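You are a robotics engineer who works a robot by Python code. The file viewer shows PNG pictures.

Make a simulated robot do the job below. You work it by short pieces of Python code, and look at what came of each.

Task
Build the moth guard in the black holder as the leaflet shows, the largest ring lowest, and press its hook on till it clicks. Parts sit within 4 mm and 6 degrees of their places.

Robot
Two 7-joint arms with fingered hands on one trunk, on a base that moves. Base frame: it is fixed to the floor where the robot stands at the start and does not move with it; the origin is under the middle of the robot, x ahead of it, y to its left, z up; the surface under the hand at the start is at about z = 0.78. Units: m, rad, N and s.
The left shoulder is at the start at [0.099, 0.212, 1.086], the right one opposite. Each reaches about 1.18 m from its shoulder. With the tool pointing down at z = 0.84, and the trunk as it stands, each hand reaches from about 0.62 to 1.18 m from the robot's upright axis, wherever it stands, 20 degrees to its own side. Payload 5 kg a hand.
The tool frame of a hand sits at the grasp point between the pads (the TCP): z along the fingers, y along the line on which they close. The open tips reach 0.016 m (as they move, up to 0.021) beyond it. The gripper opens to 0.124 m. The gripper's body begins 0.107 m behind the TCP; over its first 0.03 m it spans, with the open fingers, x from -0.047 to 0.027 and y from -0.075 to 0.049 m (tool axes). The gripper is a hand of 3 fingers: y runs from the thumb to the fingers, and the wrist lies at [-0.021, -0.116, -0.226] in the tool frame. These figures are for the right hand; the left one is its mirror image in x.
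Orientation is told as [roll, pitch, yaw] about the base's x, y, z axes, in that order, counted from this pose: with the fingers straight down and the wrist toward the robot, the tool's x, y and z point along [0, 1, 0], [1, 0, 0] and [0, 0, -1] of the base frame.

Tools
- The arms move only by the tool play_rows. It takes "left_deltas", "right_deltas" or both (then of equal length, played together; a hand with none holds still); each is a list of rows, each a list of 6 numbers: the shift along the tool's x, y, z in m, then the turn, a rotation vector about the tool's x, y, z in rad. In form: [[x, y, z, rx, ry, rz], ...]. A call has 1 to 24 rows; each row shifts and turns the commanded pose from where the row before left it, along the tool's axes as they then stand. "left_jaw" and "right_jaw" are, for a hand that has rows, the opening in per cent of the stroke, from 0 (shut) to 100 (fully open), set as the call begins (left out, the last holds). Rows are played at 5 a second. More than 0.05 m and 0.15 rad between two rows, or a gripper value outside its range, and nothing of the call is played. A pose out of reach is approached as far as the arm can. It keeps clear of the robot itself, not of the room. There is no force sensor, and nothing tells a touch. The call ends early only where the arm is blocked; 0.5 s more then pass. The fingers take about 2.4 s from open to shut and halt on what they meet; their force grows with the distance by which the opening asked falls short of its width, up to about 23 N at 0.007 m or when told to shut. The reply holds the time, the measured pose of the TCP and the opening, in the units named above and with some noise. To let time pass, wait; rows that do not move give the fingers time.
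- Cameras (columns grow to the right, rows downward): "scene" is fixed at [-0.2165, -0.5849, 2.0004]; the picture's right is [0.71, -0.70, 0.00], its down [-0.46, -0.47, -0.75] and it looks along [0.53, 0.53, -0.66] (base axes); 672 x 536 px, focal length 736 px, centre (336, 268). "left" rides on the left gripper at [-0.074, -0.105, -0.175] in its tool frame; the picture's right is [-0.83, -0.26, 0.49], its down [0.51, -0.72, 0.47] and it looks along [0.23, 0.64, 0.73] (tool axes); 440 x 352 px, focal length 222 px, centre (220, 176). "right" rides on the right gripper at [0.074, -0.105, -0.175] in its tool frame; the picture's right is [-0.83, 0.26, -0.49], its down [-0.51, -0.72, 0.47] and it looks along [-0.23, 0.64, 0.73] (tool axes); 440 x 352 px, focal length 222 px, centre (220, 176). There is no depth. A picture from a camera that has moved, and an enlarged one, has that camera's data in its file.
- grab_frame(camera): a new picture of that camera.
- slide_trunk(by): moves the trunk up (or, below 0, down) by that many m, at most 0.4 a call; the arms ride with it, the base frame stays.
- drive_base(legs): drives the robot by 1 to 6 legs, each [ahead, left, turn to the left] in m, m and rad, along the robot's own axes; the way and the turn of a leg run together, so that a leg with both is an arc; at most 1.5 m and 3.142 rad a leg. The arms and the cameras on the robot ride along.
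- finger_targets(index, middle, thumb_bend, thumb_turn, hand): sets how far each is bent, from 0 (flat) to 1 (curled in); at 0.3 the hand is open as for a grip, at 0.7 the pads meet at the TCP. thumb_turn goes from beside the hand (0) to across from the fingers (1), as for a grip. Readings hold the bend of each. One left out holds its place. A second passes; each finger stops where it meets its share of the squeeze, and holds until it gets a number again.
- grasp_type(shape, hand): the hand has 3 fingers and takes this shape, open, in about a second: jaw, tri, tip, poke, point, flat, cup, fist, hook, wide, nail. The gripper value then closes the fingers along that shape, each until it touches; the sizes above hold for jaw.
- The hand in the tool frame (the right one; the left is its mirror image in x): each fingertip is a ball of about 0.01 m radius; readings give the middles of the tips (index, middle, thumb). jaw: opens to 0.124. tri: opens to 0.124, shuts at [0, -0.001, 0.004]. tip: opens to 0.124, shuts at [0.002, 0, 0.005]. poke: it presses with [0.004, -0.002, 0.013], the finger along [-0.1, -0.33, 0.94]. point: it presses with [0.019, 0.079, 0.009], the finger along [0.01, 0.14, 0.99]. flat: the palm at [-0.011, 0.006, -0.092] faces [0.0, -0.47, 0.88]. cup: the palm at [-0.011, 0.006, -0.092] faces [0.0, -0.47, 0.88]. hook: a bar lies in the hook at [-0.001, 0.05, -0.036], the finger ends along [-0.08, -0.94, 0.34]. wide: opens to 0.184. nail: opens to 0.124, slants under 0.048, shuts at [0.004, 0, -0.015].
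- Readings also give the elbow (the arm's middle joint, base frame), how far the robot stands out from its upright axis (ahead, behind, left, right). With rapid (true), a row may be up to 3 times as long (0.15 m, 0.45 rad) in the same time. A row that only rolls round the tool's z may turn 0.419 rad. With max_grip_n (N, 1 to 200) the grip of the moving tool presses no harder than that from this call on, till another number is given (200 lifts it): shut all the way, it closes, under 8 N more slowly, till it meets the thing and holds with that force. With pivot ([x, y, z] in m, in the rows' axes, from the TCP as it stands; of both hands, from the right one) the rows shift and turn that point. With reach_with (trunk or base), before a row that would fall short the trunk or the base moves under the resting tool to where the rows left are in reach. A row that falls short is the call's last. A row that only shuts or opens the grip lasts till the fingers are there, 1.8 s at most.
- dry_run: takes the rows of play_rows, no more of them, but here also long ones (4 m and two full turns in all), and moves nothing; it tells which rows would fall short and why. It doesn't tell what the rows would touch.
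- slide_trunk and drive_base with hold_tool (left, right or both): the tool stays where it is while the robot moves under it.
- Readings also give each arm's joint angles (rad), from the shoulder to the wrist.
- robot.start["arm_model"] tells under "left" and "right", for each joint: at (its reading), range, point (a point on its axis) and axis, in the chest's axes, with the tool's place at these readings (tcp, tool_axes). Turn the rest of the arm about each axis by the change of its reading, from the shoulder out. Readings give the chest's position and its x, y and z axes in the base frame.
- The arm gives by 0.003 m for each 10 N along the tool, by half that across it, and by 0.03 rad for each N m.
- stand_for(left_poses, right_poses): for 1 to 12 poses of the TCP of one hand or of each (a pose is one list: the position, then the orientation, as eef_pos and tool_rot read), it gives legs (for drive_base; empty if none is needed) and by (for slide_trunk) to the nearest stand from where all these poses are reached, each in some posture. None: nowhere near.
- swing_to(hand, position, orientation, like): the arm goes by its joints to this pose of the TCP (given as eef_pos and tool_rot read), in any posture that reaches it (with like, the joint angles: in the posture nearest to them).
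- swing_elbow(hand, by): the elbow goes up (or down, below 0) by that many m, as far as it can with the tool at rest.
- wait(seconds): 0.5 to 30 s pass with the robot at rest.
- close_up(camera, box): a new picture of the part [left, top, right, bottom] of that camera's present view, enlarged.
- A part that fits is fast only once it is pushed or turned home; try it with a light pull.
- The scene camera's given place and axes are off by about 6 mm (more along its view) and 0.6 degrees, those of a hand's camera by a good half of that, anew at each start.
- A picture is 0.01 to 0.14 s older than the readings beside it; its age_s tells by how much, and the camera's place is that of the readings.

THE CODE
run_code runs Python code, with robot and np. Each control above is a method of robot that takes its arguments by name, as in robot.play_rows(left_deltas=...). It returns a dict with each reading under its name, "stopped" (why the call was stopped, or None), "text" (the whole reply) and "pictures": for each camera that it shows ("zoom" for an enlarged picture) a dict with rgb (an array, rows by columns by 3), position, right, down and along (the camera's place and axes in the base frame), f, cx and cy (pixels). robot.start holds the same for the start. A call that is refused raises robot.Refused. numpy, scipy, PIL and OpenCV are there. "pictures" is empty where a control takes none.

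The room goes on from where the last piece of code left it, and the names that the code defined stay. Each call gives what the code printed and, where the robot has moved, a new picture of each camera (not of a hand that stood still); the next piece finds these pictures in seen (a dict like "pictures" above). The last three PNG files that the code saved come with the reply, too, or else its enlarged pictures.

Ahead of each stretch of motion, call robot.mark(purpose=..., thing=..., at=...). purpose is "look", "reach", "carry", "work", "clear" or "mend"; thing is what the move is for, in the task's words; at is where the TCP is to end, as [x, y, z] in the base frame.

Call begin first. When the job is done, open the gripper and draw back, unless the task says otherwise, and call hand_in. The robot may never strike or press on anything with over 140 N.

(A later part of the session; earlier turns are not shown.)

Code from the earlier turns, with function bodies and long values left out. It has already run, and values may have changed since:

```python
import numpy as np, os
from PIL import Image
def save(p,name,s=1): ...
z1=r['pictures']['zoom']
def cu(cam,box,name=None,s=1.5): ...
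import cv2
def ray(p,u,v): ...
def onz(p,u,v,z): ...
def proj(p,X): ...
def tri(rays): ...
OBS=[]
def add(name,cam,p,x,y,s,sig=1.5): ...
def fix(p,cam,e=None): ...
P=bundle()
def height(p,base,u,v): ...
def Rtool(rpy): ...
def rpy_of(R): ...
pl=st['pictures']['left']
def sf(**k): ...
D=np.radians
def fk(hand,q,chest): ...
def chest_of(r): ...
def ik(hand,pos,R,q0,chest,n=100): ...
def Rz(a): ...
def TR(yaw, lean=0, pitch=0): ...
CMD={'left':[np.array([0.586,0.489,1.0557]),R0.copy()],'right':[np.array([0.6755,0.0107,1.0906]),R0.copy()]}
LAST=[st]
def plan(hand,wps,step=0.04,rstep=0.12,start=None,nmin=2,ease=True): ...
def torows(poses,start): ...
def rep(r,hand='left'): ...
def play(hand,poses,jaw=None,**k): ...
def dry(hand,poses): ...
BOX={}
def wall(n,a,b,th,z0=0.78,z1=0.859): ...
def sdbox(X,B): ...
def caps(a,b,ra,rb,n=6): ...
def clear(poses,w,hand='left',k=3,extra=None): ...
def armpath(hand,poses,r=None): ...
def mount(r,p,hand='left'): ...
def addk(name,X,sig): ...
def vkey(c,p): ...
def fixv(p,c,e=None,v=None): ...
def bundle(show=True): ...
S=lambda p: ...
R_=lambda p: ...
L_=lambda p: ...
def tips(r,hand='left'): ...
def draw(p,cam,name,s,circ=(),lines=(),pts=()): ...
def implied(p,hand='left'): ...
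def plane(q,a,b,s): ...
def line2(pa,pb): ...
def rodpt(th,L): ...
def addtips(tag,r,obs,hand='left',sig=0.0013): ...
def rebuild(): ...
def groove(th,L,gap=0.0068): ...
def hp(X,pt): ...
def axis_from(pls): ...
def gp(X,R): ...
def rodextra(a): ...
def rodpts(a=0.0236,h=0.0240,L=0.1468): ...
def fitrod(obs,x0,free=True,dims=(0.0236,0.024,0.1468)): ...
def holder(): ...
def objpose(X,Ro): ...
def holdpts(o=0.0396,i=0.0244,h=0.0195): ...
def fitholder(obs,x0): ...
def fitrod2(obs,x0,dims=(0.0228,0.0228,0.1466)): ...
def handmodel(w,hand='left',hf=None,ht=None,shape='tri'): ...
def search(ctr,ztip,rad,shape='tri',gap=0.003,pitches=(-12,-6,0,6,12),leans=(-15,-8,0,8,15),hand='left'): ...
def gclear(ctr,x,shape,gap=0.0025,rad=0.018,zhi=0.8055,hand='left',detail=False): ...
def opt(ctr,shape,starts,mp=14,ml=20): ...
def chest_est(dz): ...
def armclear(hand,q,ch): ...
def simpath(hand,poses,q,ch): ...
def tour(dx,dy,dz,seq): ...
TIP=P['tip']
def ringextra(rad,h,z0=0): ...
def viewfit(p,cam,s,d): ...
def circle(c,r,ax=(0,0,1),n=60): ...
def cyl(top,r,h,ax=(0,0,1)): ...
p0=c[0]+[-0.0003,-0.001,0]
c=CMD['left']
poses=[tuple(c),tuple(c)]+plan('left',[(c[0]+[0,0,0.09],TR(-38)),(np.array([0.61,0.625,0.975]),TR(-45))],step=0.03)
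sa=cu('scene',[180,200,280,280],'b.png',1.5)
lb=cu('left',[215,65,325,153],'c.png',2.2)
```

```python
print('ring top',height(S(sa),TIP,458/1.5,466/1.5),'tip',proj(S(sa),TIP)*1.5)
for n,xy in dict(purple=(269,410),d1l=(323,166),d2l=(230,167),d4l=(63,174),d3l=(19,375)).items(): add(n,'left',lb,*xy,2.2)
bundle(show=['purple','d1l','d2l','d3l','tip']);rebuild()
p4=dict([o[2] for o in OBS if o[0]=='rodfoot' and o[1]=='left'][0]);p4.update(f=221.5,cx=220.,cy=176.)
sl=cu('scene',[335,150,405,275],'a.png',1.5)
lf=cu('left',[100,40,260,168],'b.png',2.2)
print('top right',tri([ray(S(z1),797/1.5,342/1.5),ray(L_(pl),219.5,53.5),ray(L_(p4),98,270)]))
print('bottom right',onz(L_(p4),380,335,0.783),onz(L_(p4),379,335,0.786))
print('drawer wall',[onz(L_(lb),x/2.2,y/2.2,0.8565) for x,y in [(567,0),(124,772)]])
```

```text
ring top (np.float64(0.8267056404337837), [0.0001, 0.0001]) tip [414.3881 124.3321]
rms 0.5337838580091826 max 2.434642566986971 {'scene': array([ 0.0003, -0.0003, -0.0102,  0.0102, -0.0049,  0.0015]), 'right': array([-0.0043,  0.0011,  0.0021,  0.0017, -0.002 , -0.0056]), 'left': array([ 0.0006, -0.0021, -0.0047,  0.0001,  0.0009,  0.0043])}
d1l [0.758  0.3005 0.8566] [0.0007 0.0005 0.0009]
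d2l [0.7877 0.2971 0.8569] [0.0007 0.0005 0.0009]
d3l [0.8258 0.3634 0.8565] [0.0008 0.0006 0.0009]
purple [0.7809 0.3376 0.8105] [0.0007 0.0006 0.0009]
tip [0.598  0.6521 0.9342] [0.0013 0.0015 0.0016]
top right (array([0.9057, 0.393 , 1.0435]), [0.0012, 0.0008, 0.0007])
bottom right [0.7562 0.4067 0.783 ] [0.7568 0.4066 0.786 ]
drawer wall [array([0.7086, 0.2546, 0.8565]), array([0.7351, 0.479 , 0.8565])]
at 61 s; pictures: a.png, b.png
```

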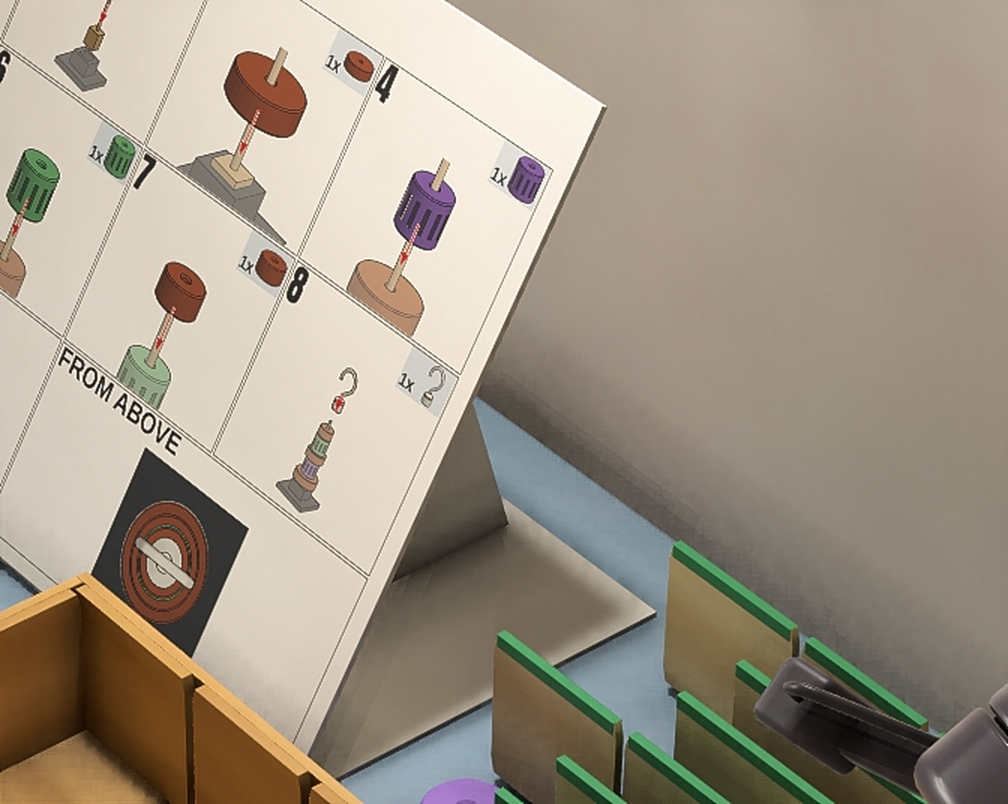

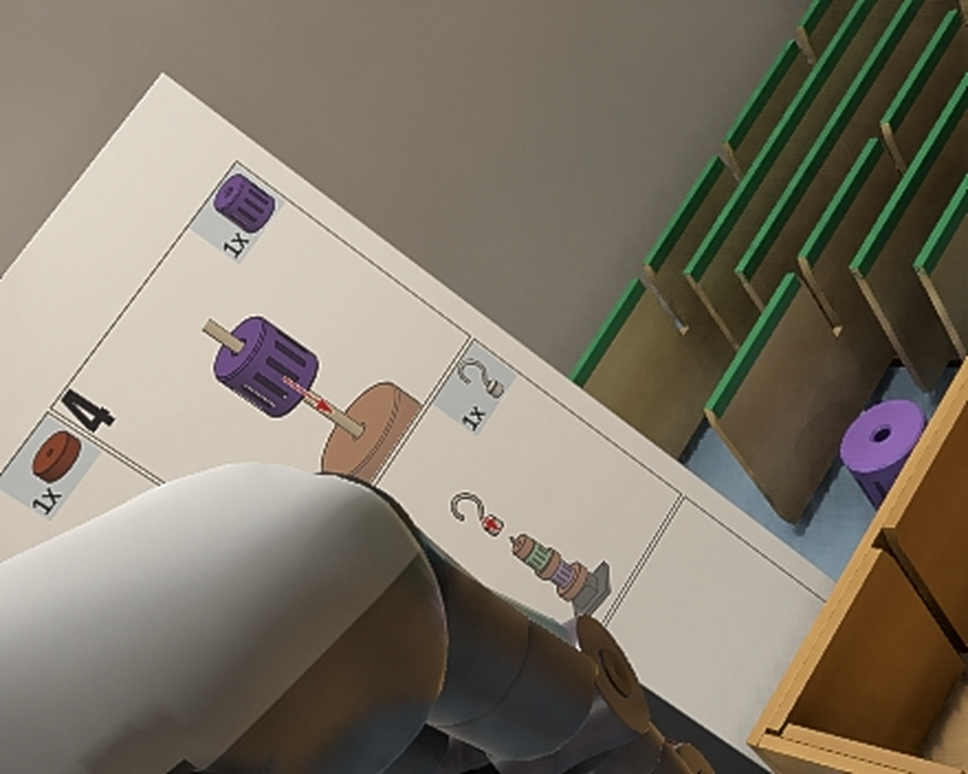

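```python
a,b,c_=np.array([0.7565,0.4067,0.784]),np.array([0.9057,0.393,1.0435]),np.array([0.804,0.822,0.784])
u=(b-a)/np.linalg.norm(b-a);v=(c_-a);v-=u*(v@u);Lv=np.linalg.norm(v);v/=Lv;n_=np.cross(u,v);n_*=np.sign(n_[0])
BOX['leaflet']=((b+c_)/2+n_*0.0015,np.array([u,v,n_]),np.array([np.linalg.norm(b-a)/2,Lv/2,0.002]))
wall('dr1',(0.7086-0.006-0.015,0.2546-0.125),(0.7351-0.006+0.003,0.479+0.024),0.012,z1=0.857)
def handmodel(w,hand='left',hf=None,ht=None,shape='tri'):
    hf=w/2+0.0095 if hf is None else hf; ht=w/2+0.0105 if ht is None else ht; Sx=[]
    s=(hf-0.0295)/(0.0716-0.0295);L=lambda a,b:np.array(a)+s*(np.array(b)-a)
    pip,dip,tip=L((0.046,-0.042),(0.0597,-0.0427)),L((0.0395,-0.010),(0.0709,-0.0108)),np.array([hf,0.005])
    for x0,x1 in ([(-0.0125,-0.012),(0.0145,0.012)] if shape=='tri' else [(-0.007,-0.001)]):
        Sx+=caps([x0,0.038,-0.088],[x0,*pip],.0135,.0112,8)+caps([x0,*pip],[x1,*dip],.0112,.010,8)+caps([x1,*dip],[x1,*tip],.010,.009,4)
    if shape!='tri': Sx+=caps([0.017,0.038,-0.088],[0.016,0.032,-0.042],.014,.012)+caps([0.016,0.032,-0.042],[0.014,0,-0.04],.012,.011)
    s=(ht-0.0307)/(0.072-0.0307)
    mc,ip,tip=L((-0.0515,-0.0607),(-0.0502,-0.0617)),L((-0.043,-0.0185),(-0.0627,-0.0218)),np.array([-ht,0.003])
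    Sx+=caps([0,-0.035,-0.105],[0,*mc],.022,.0155,8)+caps([0,*mc],[0,*ip],.0135,.0125,8)+caps([0,*ip],[0,*tip],.0125,.0105,5)
    for x in (-0.008,0.022): Sx+=caps([x,0.033,-0.097],[x,-0.055,-0.145],.02,.025)
    Sx+=caps([0.02,-0.075,-0.165],[0.021,-0.116,-0.226],.05,.07)
    Sx+=caps([-0.074,-0.105,-0.175],[-0.06,-0.12,-0.2],.025,.02,3)
    Sx=np.array(Sx)
    if hand=='right': Sx[:,0]*=-1
    return Sx
def gclear(ctr,x,shape,gap=0.002,rad=0.018,zhi=0.8055,hand='left',detail=False):
    yaw,pt,ln,ox=x[:4]; R=TR(yaw,ln,pt);cp=np.cos(D(pt))
    hf=(np.sqrt((rad+0.0088+gap)**2-(0.012*np.cos(D(ln))-abs(ox))**2) if shape=='tri' else rad+0.0088+gap)/cp;ht=(rad+0.0098+gap)/cp
    M=handmodel(0,hand,hf,ht,shape)
    T=np.array(([[-.012,hf,.005],[.012,hf,.005]] if shape=='tri' else [[0,hf,.005]])+[[0,-ht,.003]])
    zz=(T-[0,0,0.004])@R[2]; z=zhi-zz.max()
    p=np.r_[ctr[:2],z]-R@[ox,0,0.004]
    X=np.concatenate([M[:,:3]@R.T+p+[0,0,dz] for dz in (0,0.015,0.03,0.045)]);rr=np.tile(M[:,3],4)
    ds={n:float((sdbox(X,B)-rr).min()) for n,B in BOX.items() if n not in('table','wall','rod','dr0','dr3')}
    ds['table']=float(z+zz.min()-0.0105-0.781+0.003)
    if detail: return p,R,hf,ht,sorted([(round(v*1000,1),k) for k,v in ds.items()])[:5]
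    return min(ds.values())
opt(P['purple'],'tri',(47,-80),mp=16);opt(P['purple'],'tip',(44,-53),mp=16)
for pt in (-8,-11,-14):
    print(pt,[(y,gclear(P['purple'],[y,pt,0,0],'tri',detail=True)[4][:3]) for y in (-83,-80,-77)])
```

```text
tri [ 46.8   0.6 -18.6] [(1.3, 'leaflet'), (1.4, 'd1'), (1.4, 'd3'), (1.5, 'dr1'), (9.3, 'table')]
tri [-78.9 -15.8   0.8] [(2.0, 'd2'), (2.0, 'leaflet'), (3.0, 'table'), (3.1, 'd1'), (5.7, 'd3')]
tip [ 43.4   4.3 -17.1] [(4.4, 'd1'), (4.4, 'd3'), (4.5, 'dr1'), (4.5, 'leaflet'), (10.9, 'table')]
tip [-47.3  -7.3   3.6] [(-0.7, 'd3'), (-0.5, 'd2'), (-0.5, 'dr1'), (11.5, 'table'), (26.4, 'd1')]
-8 [(-83, [(-0.1, 'd2'), (1.8, 'd1'), (5.1, 'd3')]), (-80, [(-1.0, 'd2'), (3.4, 'd3'), (3.7, 'd1')]), (-77, [(-3.1, 'd2'), (1.7, 'd3'), (5.6, 'd1')])]
-11 [(-83, [(0.9, 'd2'), (1.4, 'd1'), (2.7, 'leaflet')]), (-80, [(-0.1, 'd2'), (3.3, 'd1'), (4.2, 'd3')]), (-77, [(-2.0, 'd2'), (2.6, 'd3'), (5.2, 'd1')])]
-14 [(-83, [(0.1, 'leaflet'), (1.5, 'd1'), (1.7, 'd2')]), (-80, [(1.4, 'd2'), (2.3, 'leaflet'), (3.2, 'd1')]), (-77, [(-0.3, 'd2'), (3.5, 'd3'), (4.4, 'leaflet')])]
at 61 s; pictures: none, as the robot has not moved
```

```python
PU=P['purple'];pg,Rg,hf,ht,cl=gclear(PU,[-79.5,-15,0.5,0],'tri',detail=True);print(pg,hf,ht,cl)
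pg=pg+Rg@[0,-0.001,0]
robot.mark(purpose='reach',thing='purple cage',at=[float(x) for x in pg])
pre=pg+[0,0,0.072]
poses=plan('left',[(np.array([0.70,0.46,0.955]),TR(-65,0,-7)),(pre+[-0.008,0.003,0.03],Rg),(pre,Rg)],step=0.035)
allp=poses+plan('left',[(pg,Rg)],start=(pre,Rg),step=0.02)
print(len(poses),clear(poses,0.045),simpath('left',allp,LAST[-1]['left_joint angles'],chest_of(LAST[-1])));dry('left',allp)
```

```text
[0.7807 0.3386 0.8032] 0.027104688360289095 0.030851230176220473 [(2.0, 'd2'), (2.1, 'leaflet'), (3.0, 'd1'), (3.8, 'table'), (5.4, 'd3')]
13 [('d2', (0.0164, 12, [-0.012, 0.032, 0.005])), ('d1', (0.0173, 12, [-0.012, 0.032, 0.005])), ('d3', (0.0198, 12, [0.012, 0.032, 0.005]))] (array([-0.8996,  2.2953,  1.1264,  0.7087,  2.8323, -1.4183, -1.7726]), np.float64(0.00014016725994793507), (0.048, 'leaflet'))
every row is in reach
left fingertips at the last pose, as now bent (base frame): [[0.776, 0.298, 0.808], [0.801, 0.302, 0.809], [0.774, 0.382, 0.787]]
at 61 s; pictures: scene
```

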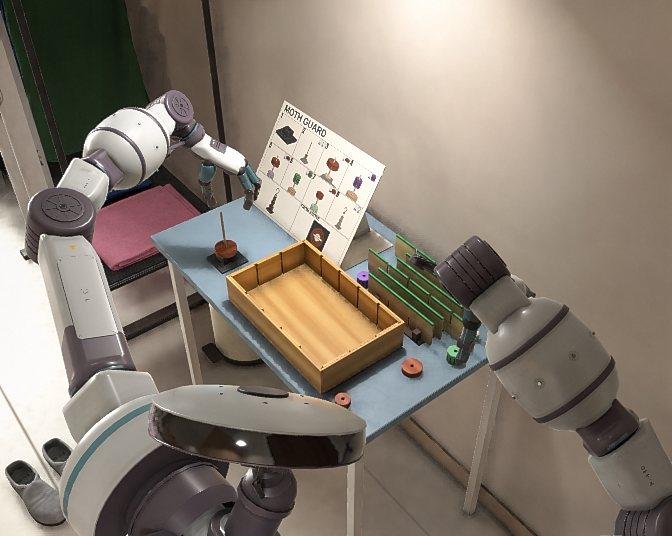

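```python
r=play('left',poses,jaw=31)
la=cu('left',[170,165,310,285],'a.png',2.2)
sa=cu('scene',[325,215,415,297],'b.png',1.5)
```

```text
t 64.2 stop None pos [0.781, 0.3406, 0.8752] cmd [0.7805 0.3396 0.875 ] rot err [-0.0042  0.0002  0.003 ] w 0.036
 tips [[-0.0123, 0.0288, 0.0054], [0.012, 0.0294, 0.0051], [0.0003, -0.0296, 0.0039]] bend [0.57, 0.57, 0.58, 1.0] 
 q [-0.85, 2.26, 1.276, 0.742, 2.695, -1.478, -1.653] elbow [0.3414, 0.4092, 1.1033] chest [-0.0062, -0.151, 1.0972]
at 64 s; pictures: scene, left, a.png, b.png
```

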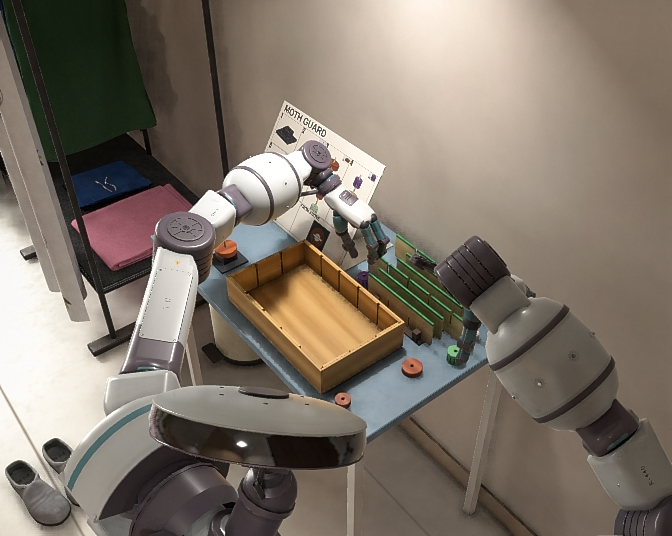

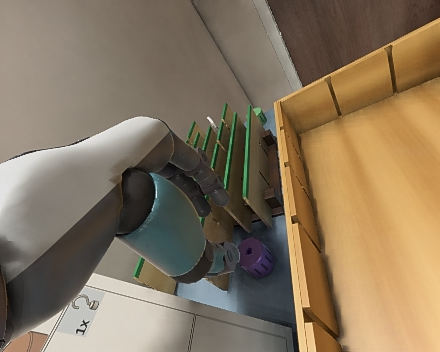

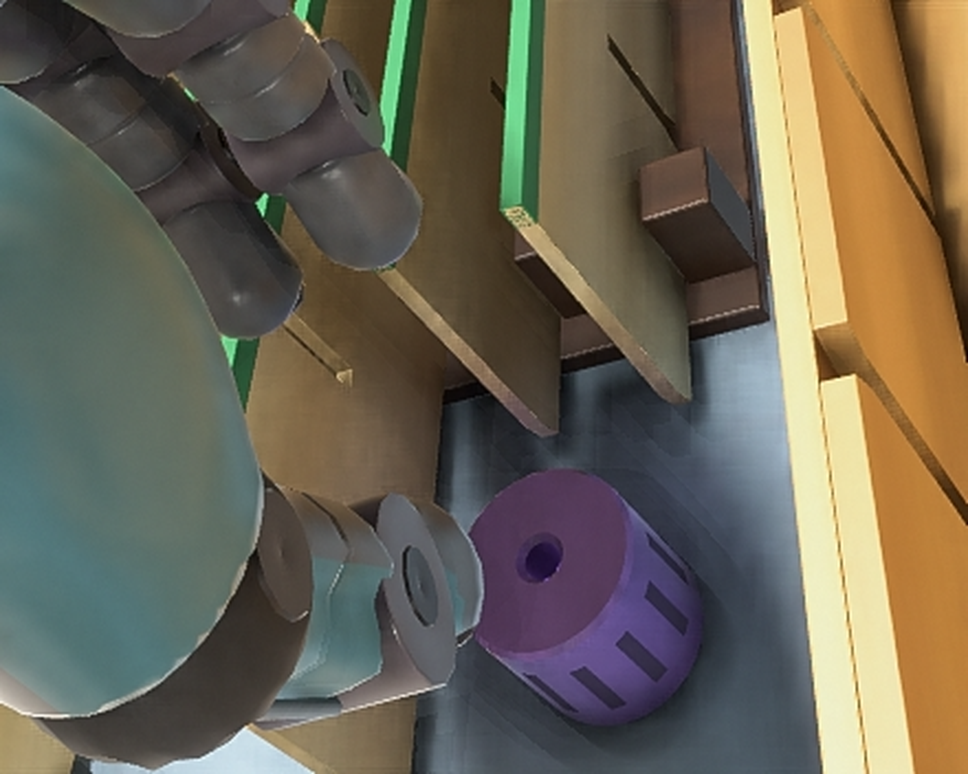

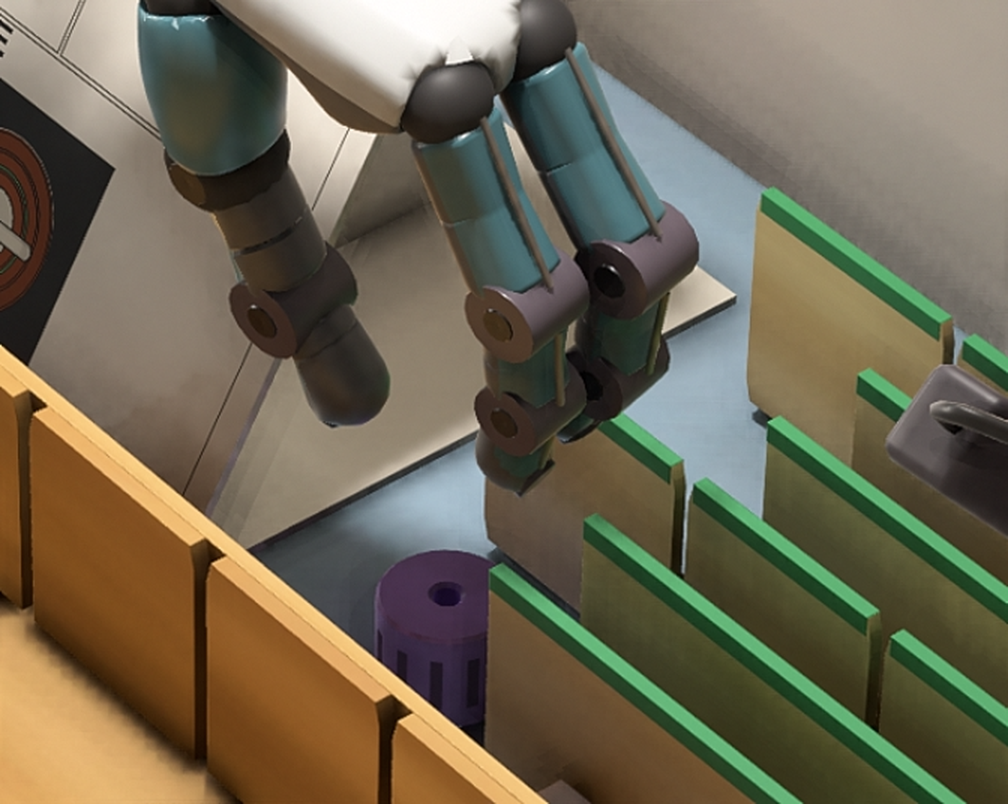

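```python
lb=cu('left',[150,120,250,200])
viewfit(la,'left',2.2,dict(purple=(540,557),d1l=(513,208)))
c=CMD['left'];J={}
for n,a,b in [('iDIP',(354,90),(503,422)),('tIP',(421,585),(260,320)),('tMCP',(283,553),(190,188)),('itip',(372,220),(508,458)),('ttip',(430,560),(350,388))]:
    X,e=tri([ray(L_(la),a[0]/2.2,a[1]/2.2),ray(S(sa),b[0]/1.5,b[1]/1.5)]);J[n]=X;print(n,X,e,c[1].T@(X-c[0]))
def onx(q,u,v,xt):
    o,d=ray(q,u,v);n=c[1][:,0];return o+d*((c[0]+n*xt-o)@n)/(d@n)
x0=(c[1].T@(J['iDIP']-c[0]))[0]
for n,b,xt in [('iPIP',(496,325),x0-0.0027),('mPIP',(607,280),x0+0.0245),('mDIP',(588,386),x0+0.0243)]:
    J[n]=onx(S(sa),b[0]/1.5,b[1]/1.5,xt);print(n,J[n],c[1].T@(J[n]-c[0]))
def topview(J,shift,name):
    im=np.full((900,900,3),255,np.uint8);sc=6000
    I=lambda X:(int(450-(X[1]-PU[1])*sc),int(450-(X[0]-PU[0])*sc))
    for n in ('d1','d2','d3','dr1'):
        B=BOX[n];pts=[B[0]+B[1][0]*B[2][0]*a+B[1][1]*B[2][1]*b for a,b in((1,1),(1,-1),(-1,-1),(-1,1))]
        cv2.fillPoly(im,[np.array([I(p) for p in pts])],(0,150,0))
    cv2.circle(im,I(PU),int(.018*sc),(140,0,200),2)
    ex=c[1][:,0];ey=np.cross([0,0,1],ex)
    for n,r,Lw in [('iDIP',.0095,.021),('iPIP',.0108,.024),('mDIP',.0095,.021),('mPIP',.0108,.024),('tIP',.0115,.026)]:
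        X=J[n]+shift;pts=[X+ey*r,X-ey*r,X-ey*r+ex*Lw,X+ey*r+ex*Lw]
        cv2.polylines(im,[np.array([I(p) for p in pts])],True,(200,0,0),1);cv2.circle(im,I(X+ex*Lw/2),int(r*sc),(200,100,0),1)
    for X in tips(LAST[-1]): cv2.circle(im,I(X+shift),int(.009*sc),(0,0,255),1)
    Image.fromarray(im).save(name)
topview(J,np.zeros(3),'a.png')
```

```text
view [-0.002  -0.0006  0.0002 -0.      0.0005  0.0001] rms 0.8720442884600053
iDIP [0.764  0.3045 0.8968] [0.0004, 0.0004] [-0.0225  0.0361 -0.0131]
tIP [0.7609 0.384  0.8839] [0.0001, 0.0001] [-0.0112 -0.0433 -0.021 ]
tMCP [0.7534 0.4005 0.9206] [0.0005, 0.0005] [-0.0152 -0.0508 -0.0611]
itip [0.7738 0.3112 0.8759] [0.0007, 0.0007] [-0.0118  0.026   0.0059]
ttip [0.7736 0.3664 0.8636] [0.0014, 0.0014] [-0.0021 -0.0297  0.0038]
iPIP [0.7608 0.3053 0.9277] [-0.0252  0.0428 -0.0433]
mPIP [0.7901 0.2967 0.9297] [ 0.002   0.0566 -0.0415]
mDIP [0.7894 0.3007 0.8949] [ 0.0018  0.0437 -0.009 ]
at 64 s; pictures: a.png
```

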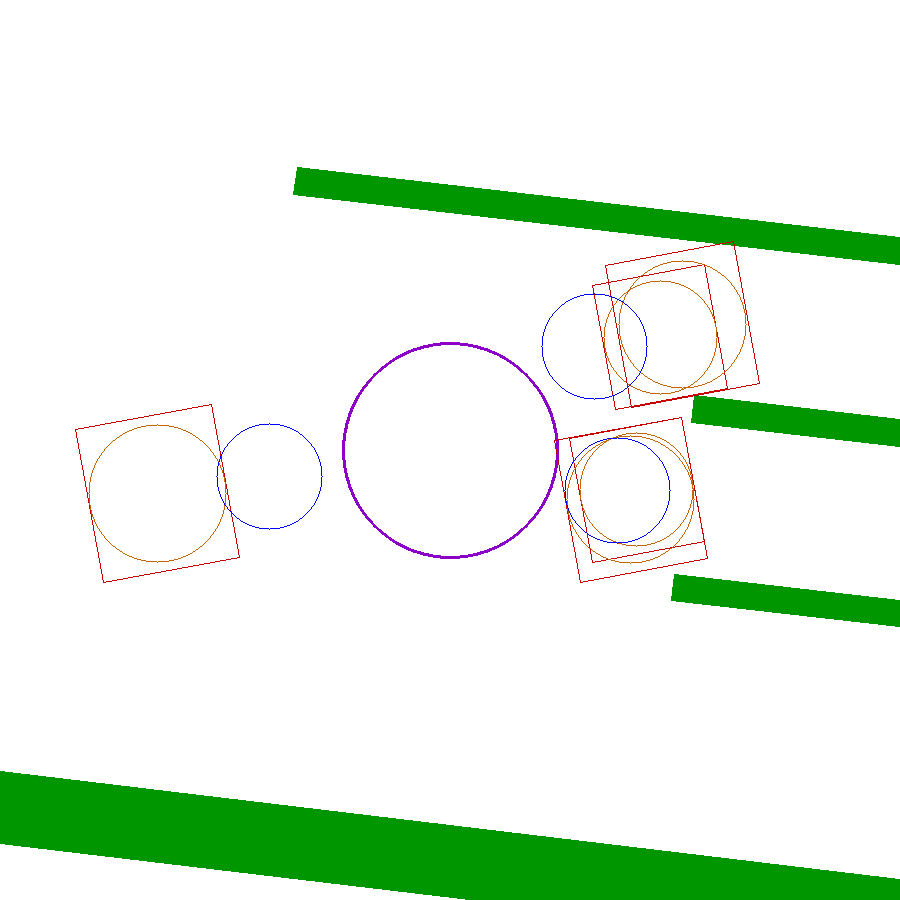

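```python
c=CMD['left']
r=play('left',plan('left',[(c[0]+[0.0004,0.0003,-0.052],c[1])],step=0.012))
la=cu('left',[160,150,300,280],'a.png',2.2)
sa=cu('scene',[325,225,415,307],'b.png',1.5)
```

```text
t 66.0 stop None pos [0.7805, 0.341, 0.8226] cmd [0.7809 0.3399 0.823 ] rot err [-0.0042  0.0007  0.001 ] w 0.036
 tips [[-0.0123, 0.0288, 0.0054], [0.012, 0.0294, 0.0051], [0.0003, -0.0296, 0.0039]] bend [0.57, 0.57, 0.58, 1.0] 
 q [-0.927, 2.274, 1.283, 0.716, 2.71, -1.449, -1.712] elbow [0.3478, 0.405, 1.0781] chest [-0.0064, -0.151, 1.0971]
at 66 s; pictures: scene, left, a.png, b.png
```

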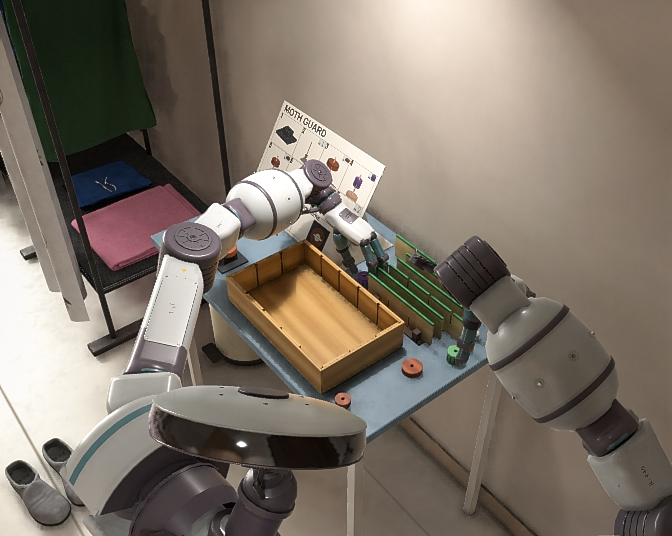

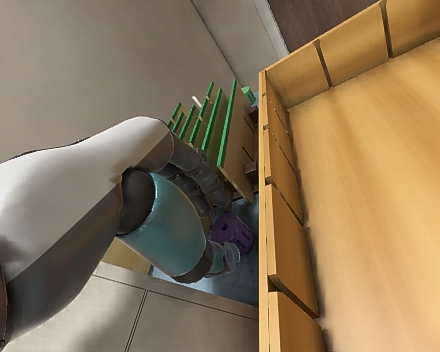

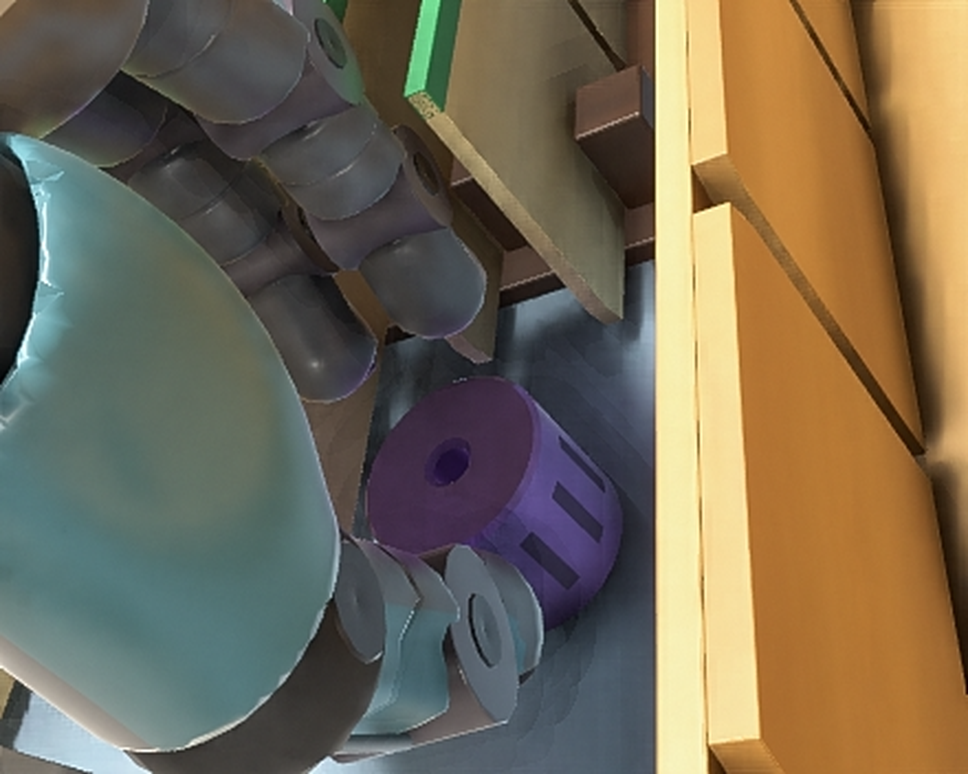

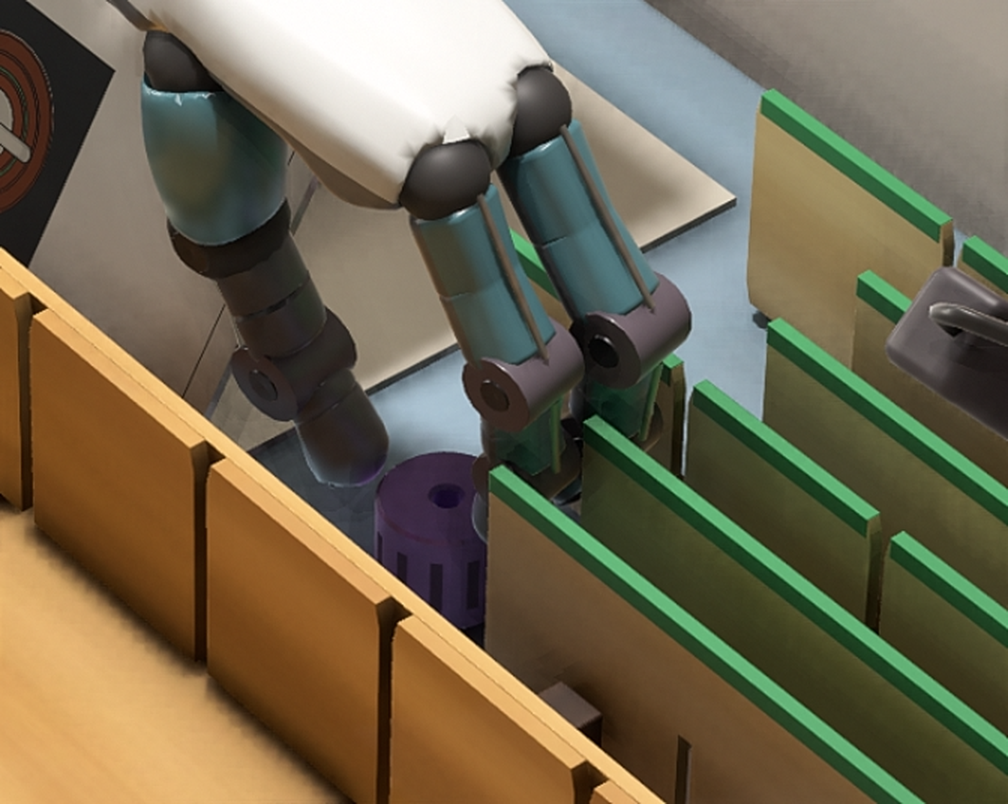

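```python
viewfit(la,'left',2.2,dict(purple=(447,462),d1l=(416,94)))
c=CMD['left']
for n,a,b in [('iPIP',(330,42),(493,395)),('tIP',(484,630),(263,384)),('ttip',(490,602),(350,450))]:
    X,e=tri([ray(L_(la),a[0]/2.2,a[1]/2.2),ray(S(sa),b[0]/1.5,b[1]/1.5)]);print(n,X,e,c[1].T@(X-c[0]))
r=play('left',[(c[0]+[0.0001,-0.0007*min(1,d/0.008),-d],c[1]) for d in (0.004,0.009,0.0135,0.017,0.0195)])
la=cu('left',[160,150,300,280],'a.png',2.2)
sa=cu('scene',[325,225,415,307],'b.png',1.5)
```

```text
view [-0.0011 -0.0007  0.0012 -0.0002  0.0004  0.0002] rms 1.1295176244840515
iPIP [0.7614 0.305  0.8752] [0.0, 0.0] [-0.0251  0.0432 -0.0427]
tIP [0.7617 0.3837 0.8309] [0.0001, 0.0001] [-0.0108 -0.0429 -0.0198]
ttip [0.7741 0.3659 0.8112] [0.0013, 0.0013] [-0.0021 -0.029   0.0044]
t 67.5 stop None pos [0.7824, 0.3412, 0.8049] cmd [0.781  0.3392 0.8035] rot err [-0.0002  0.0019  0.0001] w 0.036
 tips [[-0.0123, 0.0288, 0.0054], [0.012, 0.0294, 0.0051], [0.0003, -0.0296, 0.0039]] bend [0.57, 0.57, 0.58, 1.0] 
 q [-0.953, 2.285, 1.286, 0.7, 2.714, -1.442, -1.733] elbow [0.3497, 0.4004, 1.0698] chest [-0.0067, -0.1512, 1.0972]
at 68 s; pictures: scene, left, a.png, b.png
```

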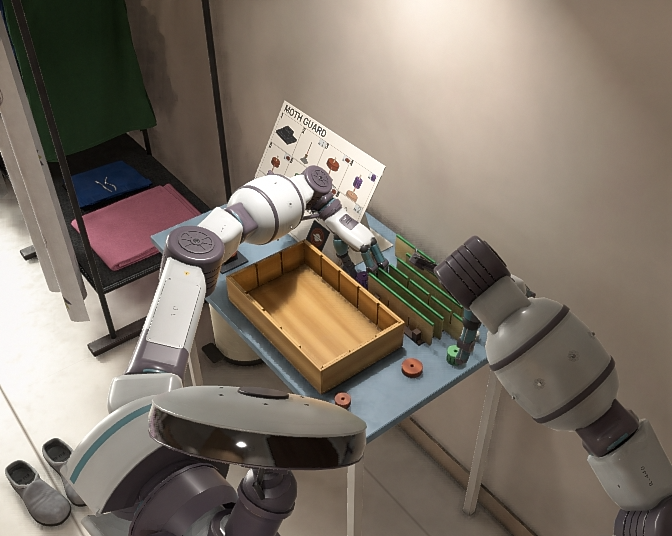

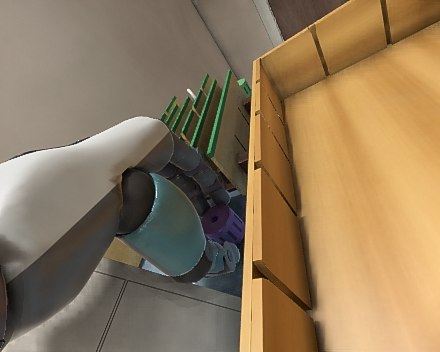

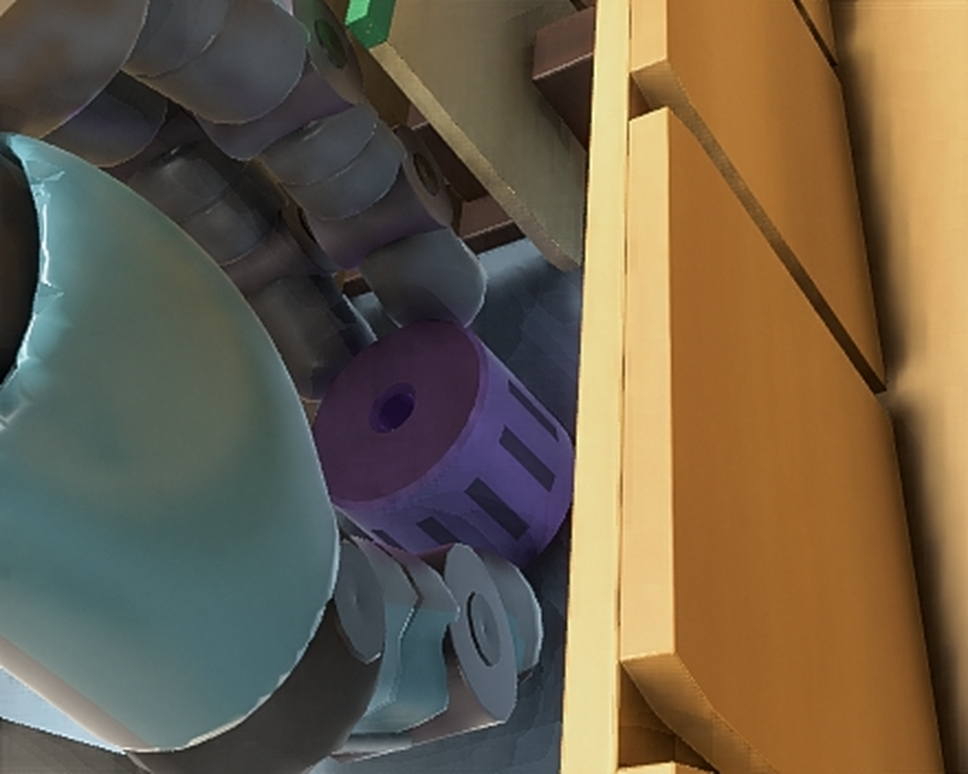

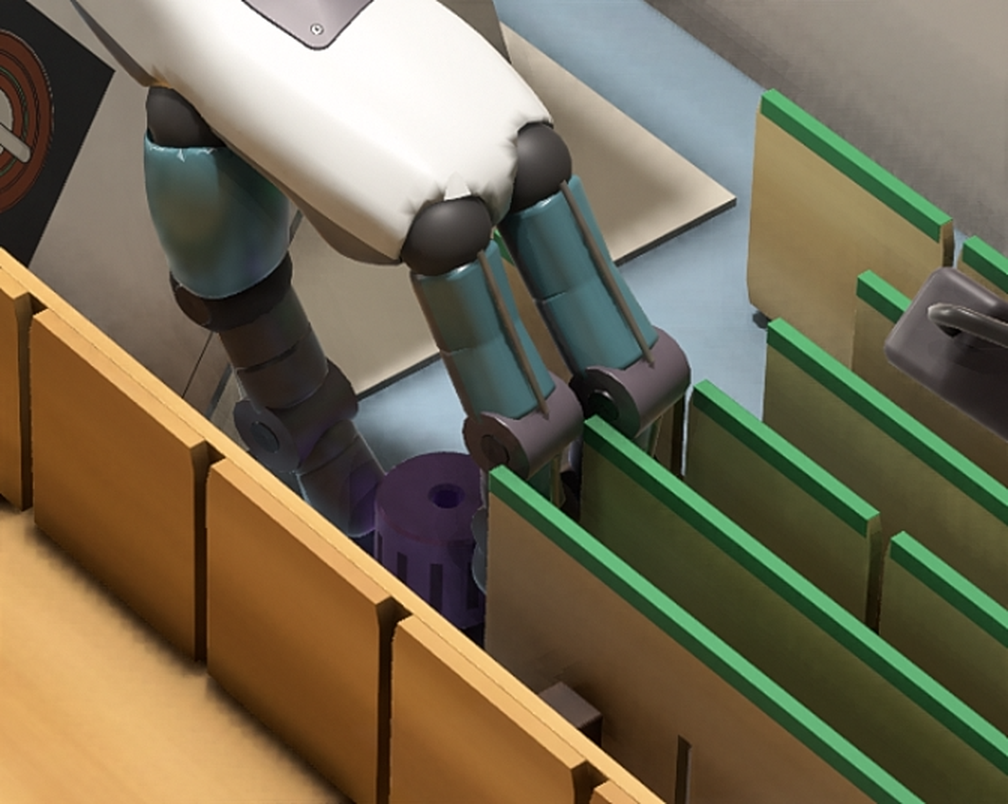

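```python
c=CMD['left']
r=play('left',[(c[0]+[0,0,-0.0005],c[1])],jaw=0,max_grip_n=7)
la=cu('left',[160,150,300,280],'a.png',2.2)
sa=cu('scene',[325,225,415,307],'b.png',1.5)
```

```text
t 68.5 stop None pos [0.781, 0.3412, 0.8041] cmd [0.781  0.3392 0.803 ] rot err [-0.0002  0.0019  0.0001] w 0.0275
 tips [[-0.012, 0.0238, 0.0049], [0.0122, 0.023, 0.005], [-0.0001, -0.0259, 0.0039]] bend [0.61, 0.61, 0.6, 1.0] 
 q [-0.955, 2.285, 1.286, 0.702, 2.716, -1.44, -1.733] elbow [0.3503, 0.4017, 1.0708] chest [-0.0065, -0.151, 1.0972]
at 68 s; pictures: scene, left, a.png, b.png
```

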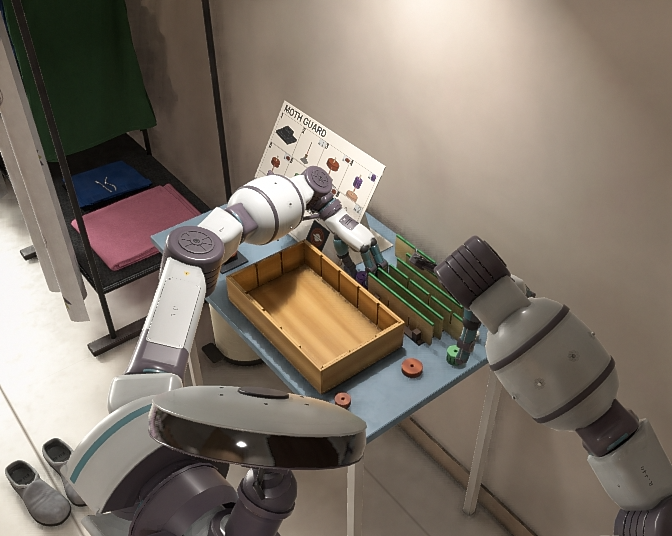

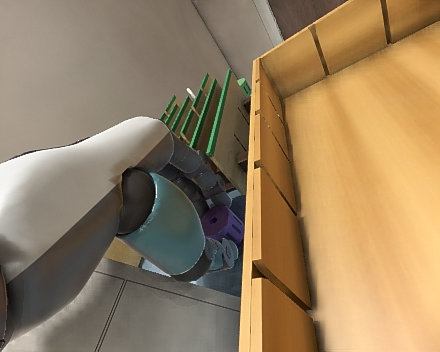

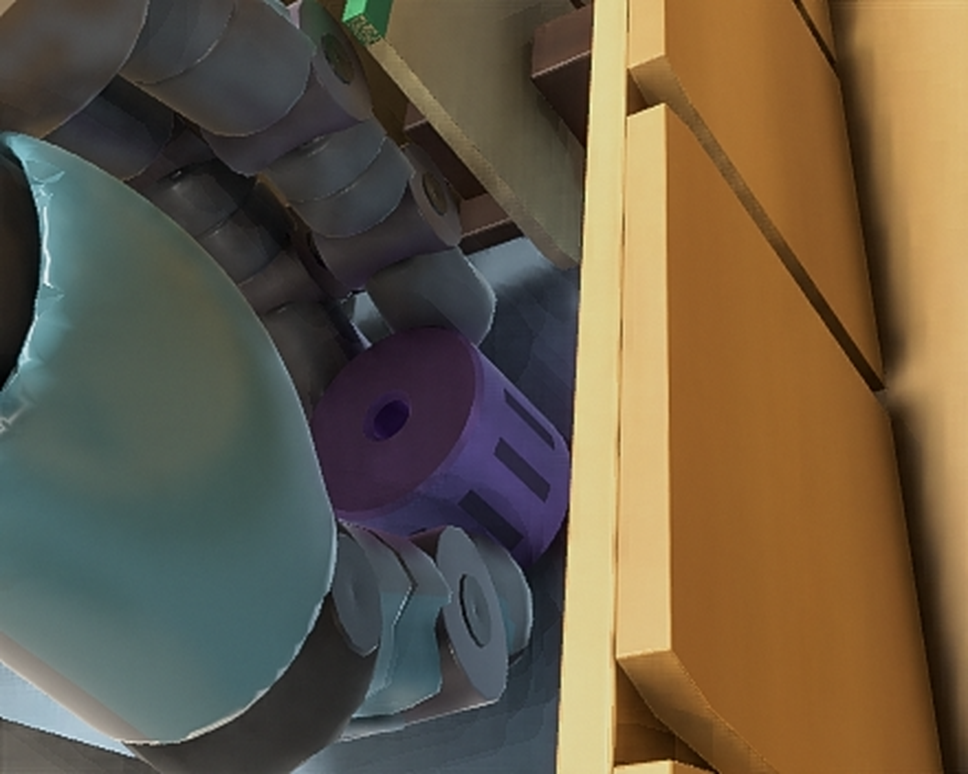

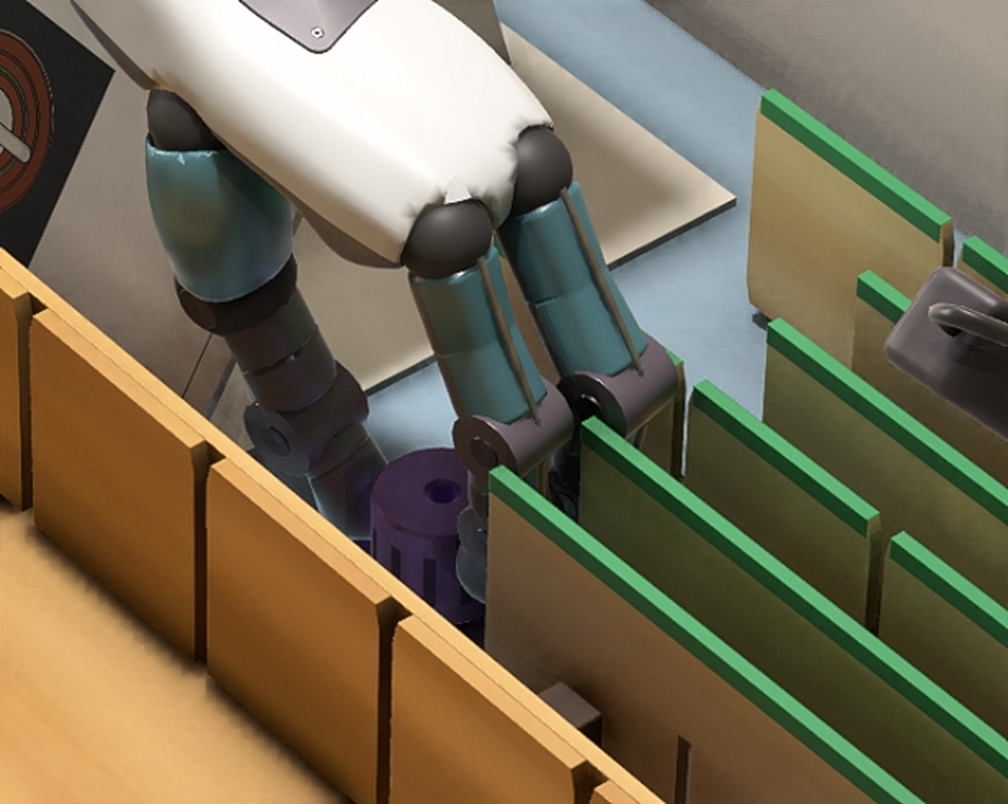

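```python
TIP=P['tip']
robot.mark(purpose='carry',thing='purple cage',at=[float(TIP[0]),float(TIP[1]),0.86])
c=CMD['left']
hole=tri([ray(L_(la),388/2.2,416/2.2),ray(S(sa),442/1.5,492/1.5)]);print(hole); hin=c[1].T@(hole[0]-c[0]);print(hin)
Rp=TR(-32,0,-13)
end=TIP+[0,0,0.030+0.016]-Rp@hin
p1=plan('left',[(c[0]+[0,0.0005,0.025],c[1]),(c[0]+[-0.002,0.001,0.07],c[1])],step=0.016,ease=False)
p2=plan('left',[(c[0]+[-0.015,0.008,0.115],TR(-76,0,-15)),(np.array([0.68,0.48,0.985]),TR(-52,0,-14)),(end+[0.012,-0.03,0.008],TR(-35,0,-13)),(end,Rp)],step=0.038,start=p1[-1])
poses=[(c[0]+[0,0,0.004],c[1])]+p1+p2[1:]
ex=np.array([[0,-0.001,0.008,0.02]])
print(len(poses),clear(poses[6:],0.03,extra=ex),simpath('left',poses,LAST[-1]['left_joint angles'],chest_of(LAST[-1])));print(np.linalg.norm(np.array(torows(poses,c))[:,:3],axis=1))
```

```text
(array([0.7835, 0.341 , 0.8086]), [0.0005, 0.0005])
[ 0.0028  0.0002 -0.0058]
18 [('rod', (0.0114, 11, [0.0, -0.001, 0.008])), ('d1', (0.0459, 0, [0.0, -0.001, 0.008])), ('dr1', (0.0486, 0, [0.0, -0.001, 0.008]))] (array([-0.4433,  1.6781,  1.1919,  1.0296,  2.3088, -1.2359, -1.0888]), np.float64(0.00016953102454020765), (0.049, 'leaflet'))
[0.004  0.01   0.014  0.014  0.014  0.014  0.0418 0.0291 0.0363 0.0411 0.0415 0.0375 0.0358 0.0368 0.0371 0.0365 0.027  0.0129]
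at 68 s; pictures: none, as the robot has not moved
```

```python
poses=[(c[0]+[0,0,0.004],c[1])]+p1+p2
r=play('left',poses)
la=cu('left',[170,180,320,300],'a.png',2.2)
sa=cu('scene',[170,170,290,280],'b.png',1.5)
sb=cu('scene',[185,175,255,231],'c.png',1.5)
```

```text
t 72.7 stop None pos [0.5972, 0.6511, 0.9739] cmd [0.5975 0.6491 0.9744] rot err [-0.0061 -0.0024 -0.0024] w 0.0275
 tips [[-0.0131, 0.0233, 0.005], [0.0131, 0.0219, 0.0049], [-0.0009, -0.026, 0.0021]] bend [0.61, 0.62, 0.6, 1.0] 
 q [-0.415, 1.679, 1.154, 1.026, 2.327, -1.232, -1.098] elbow [0.0898, 0.5338, 1.115] chest [-0.0064, -0.151, 1.0972]
at 73 s; pictures: scene, left, a.png, b.png, c.png
```

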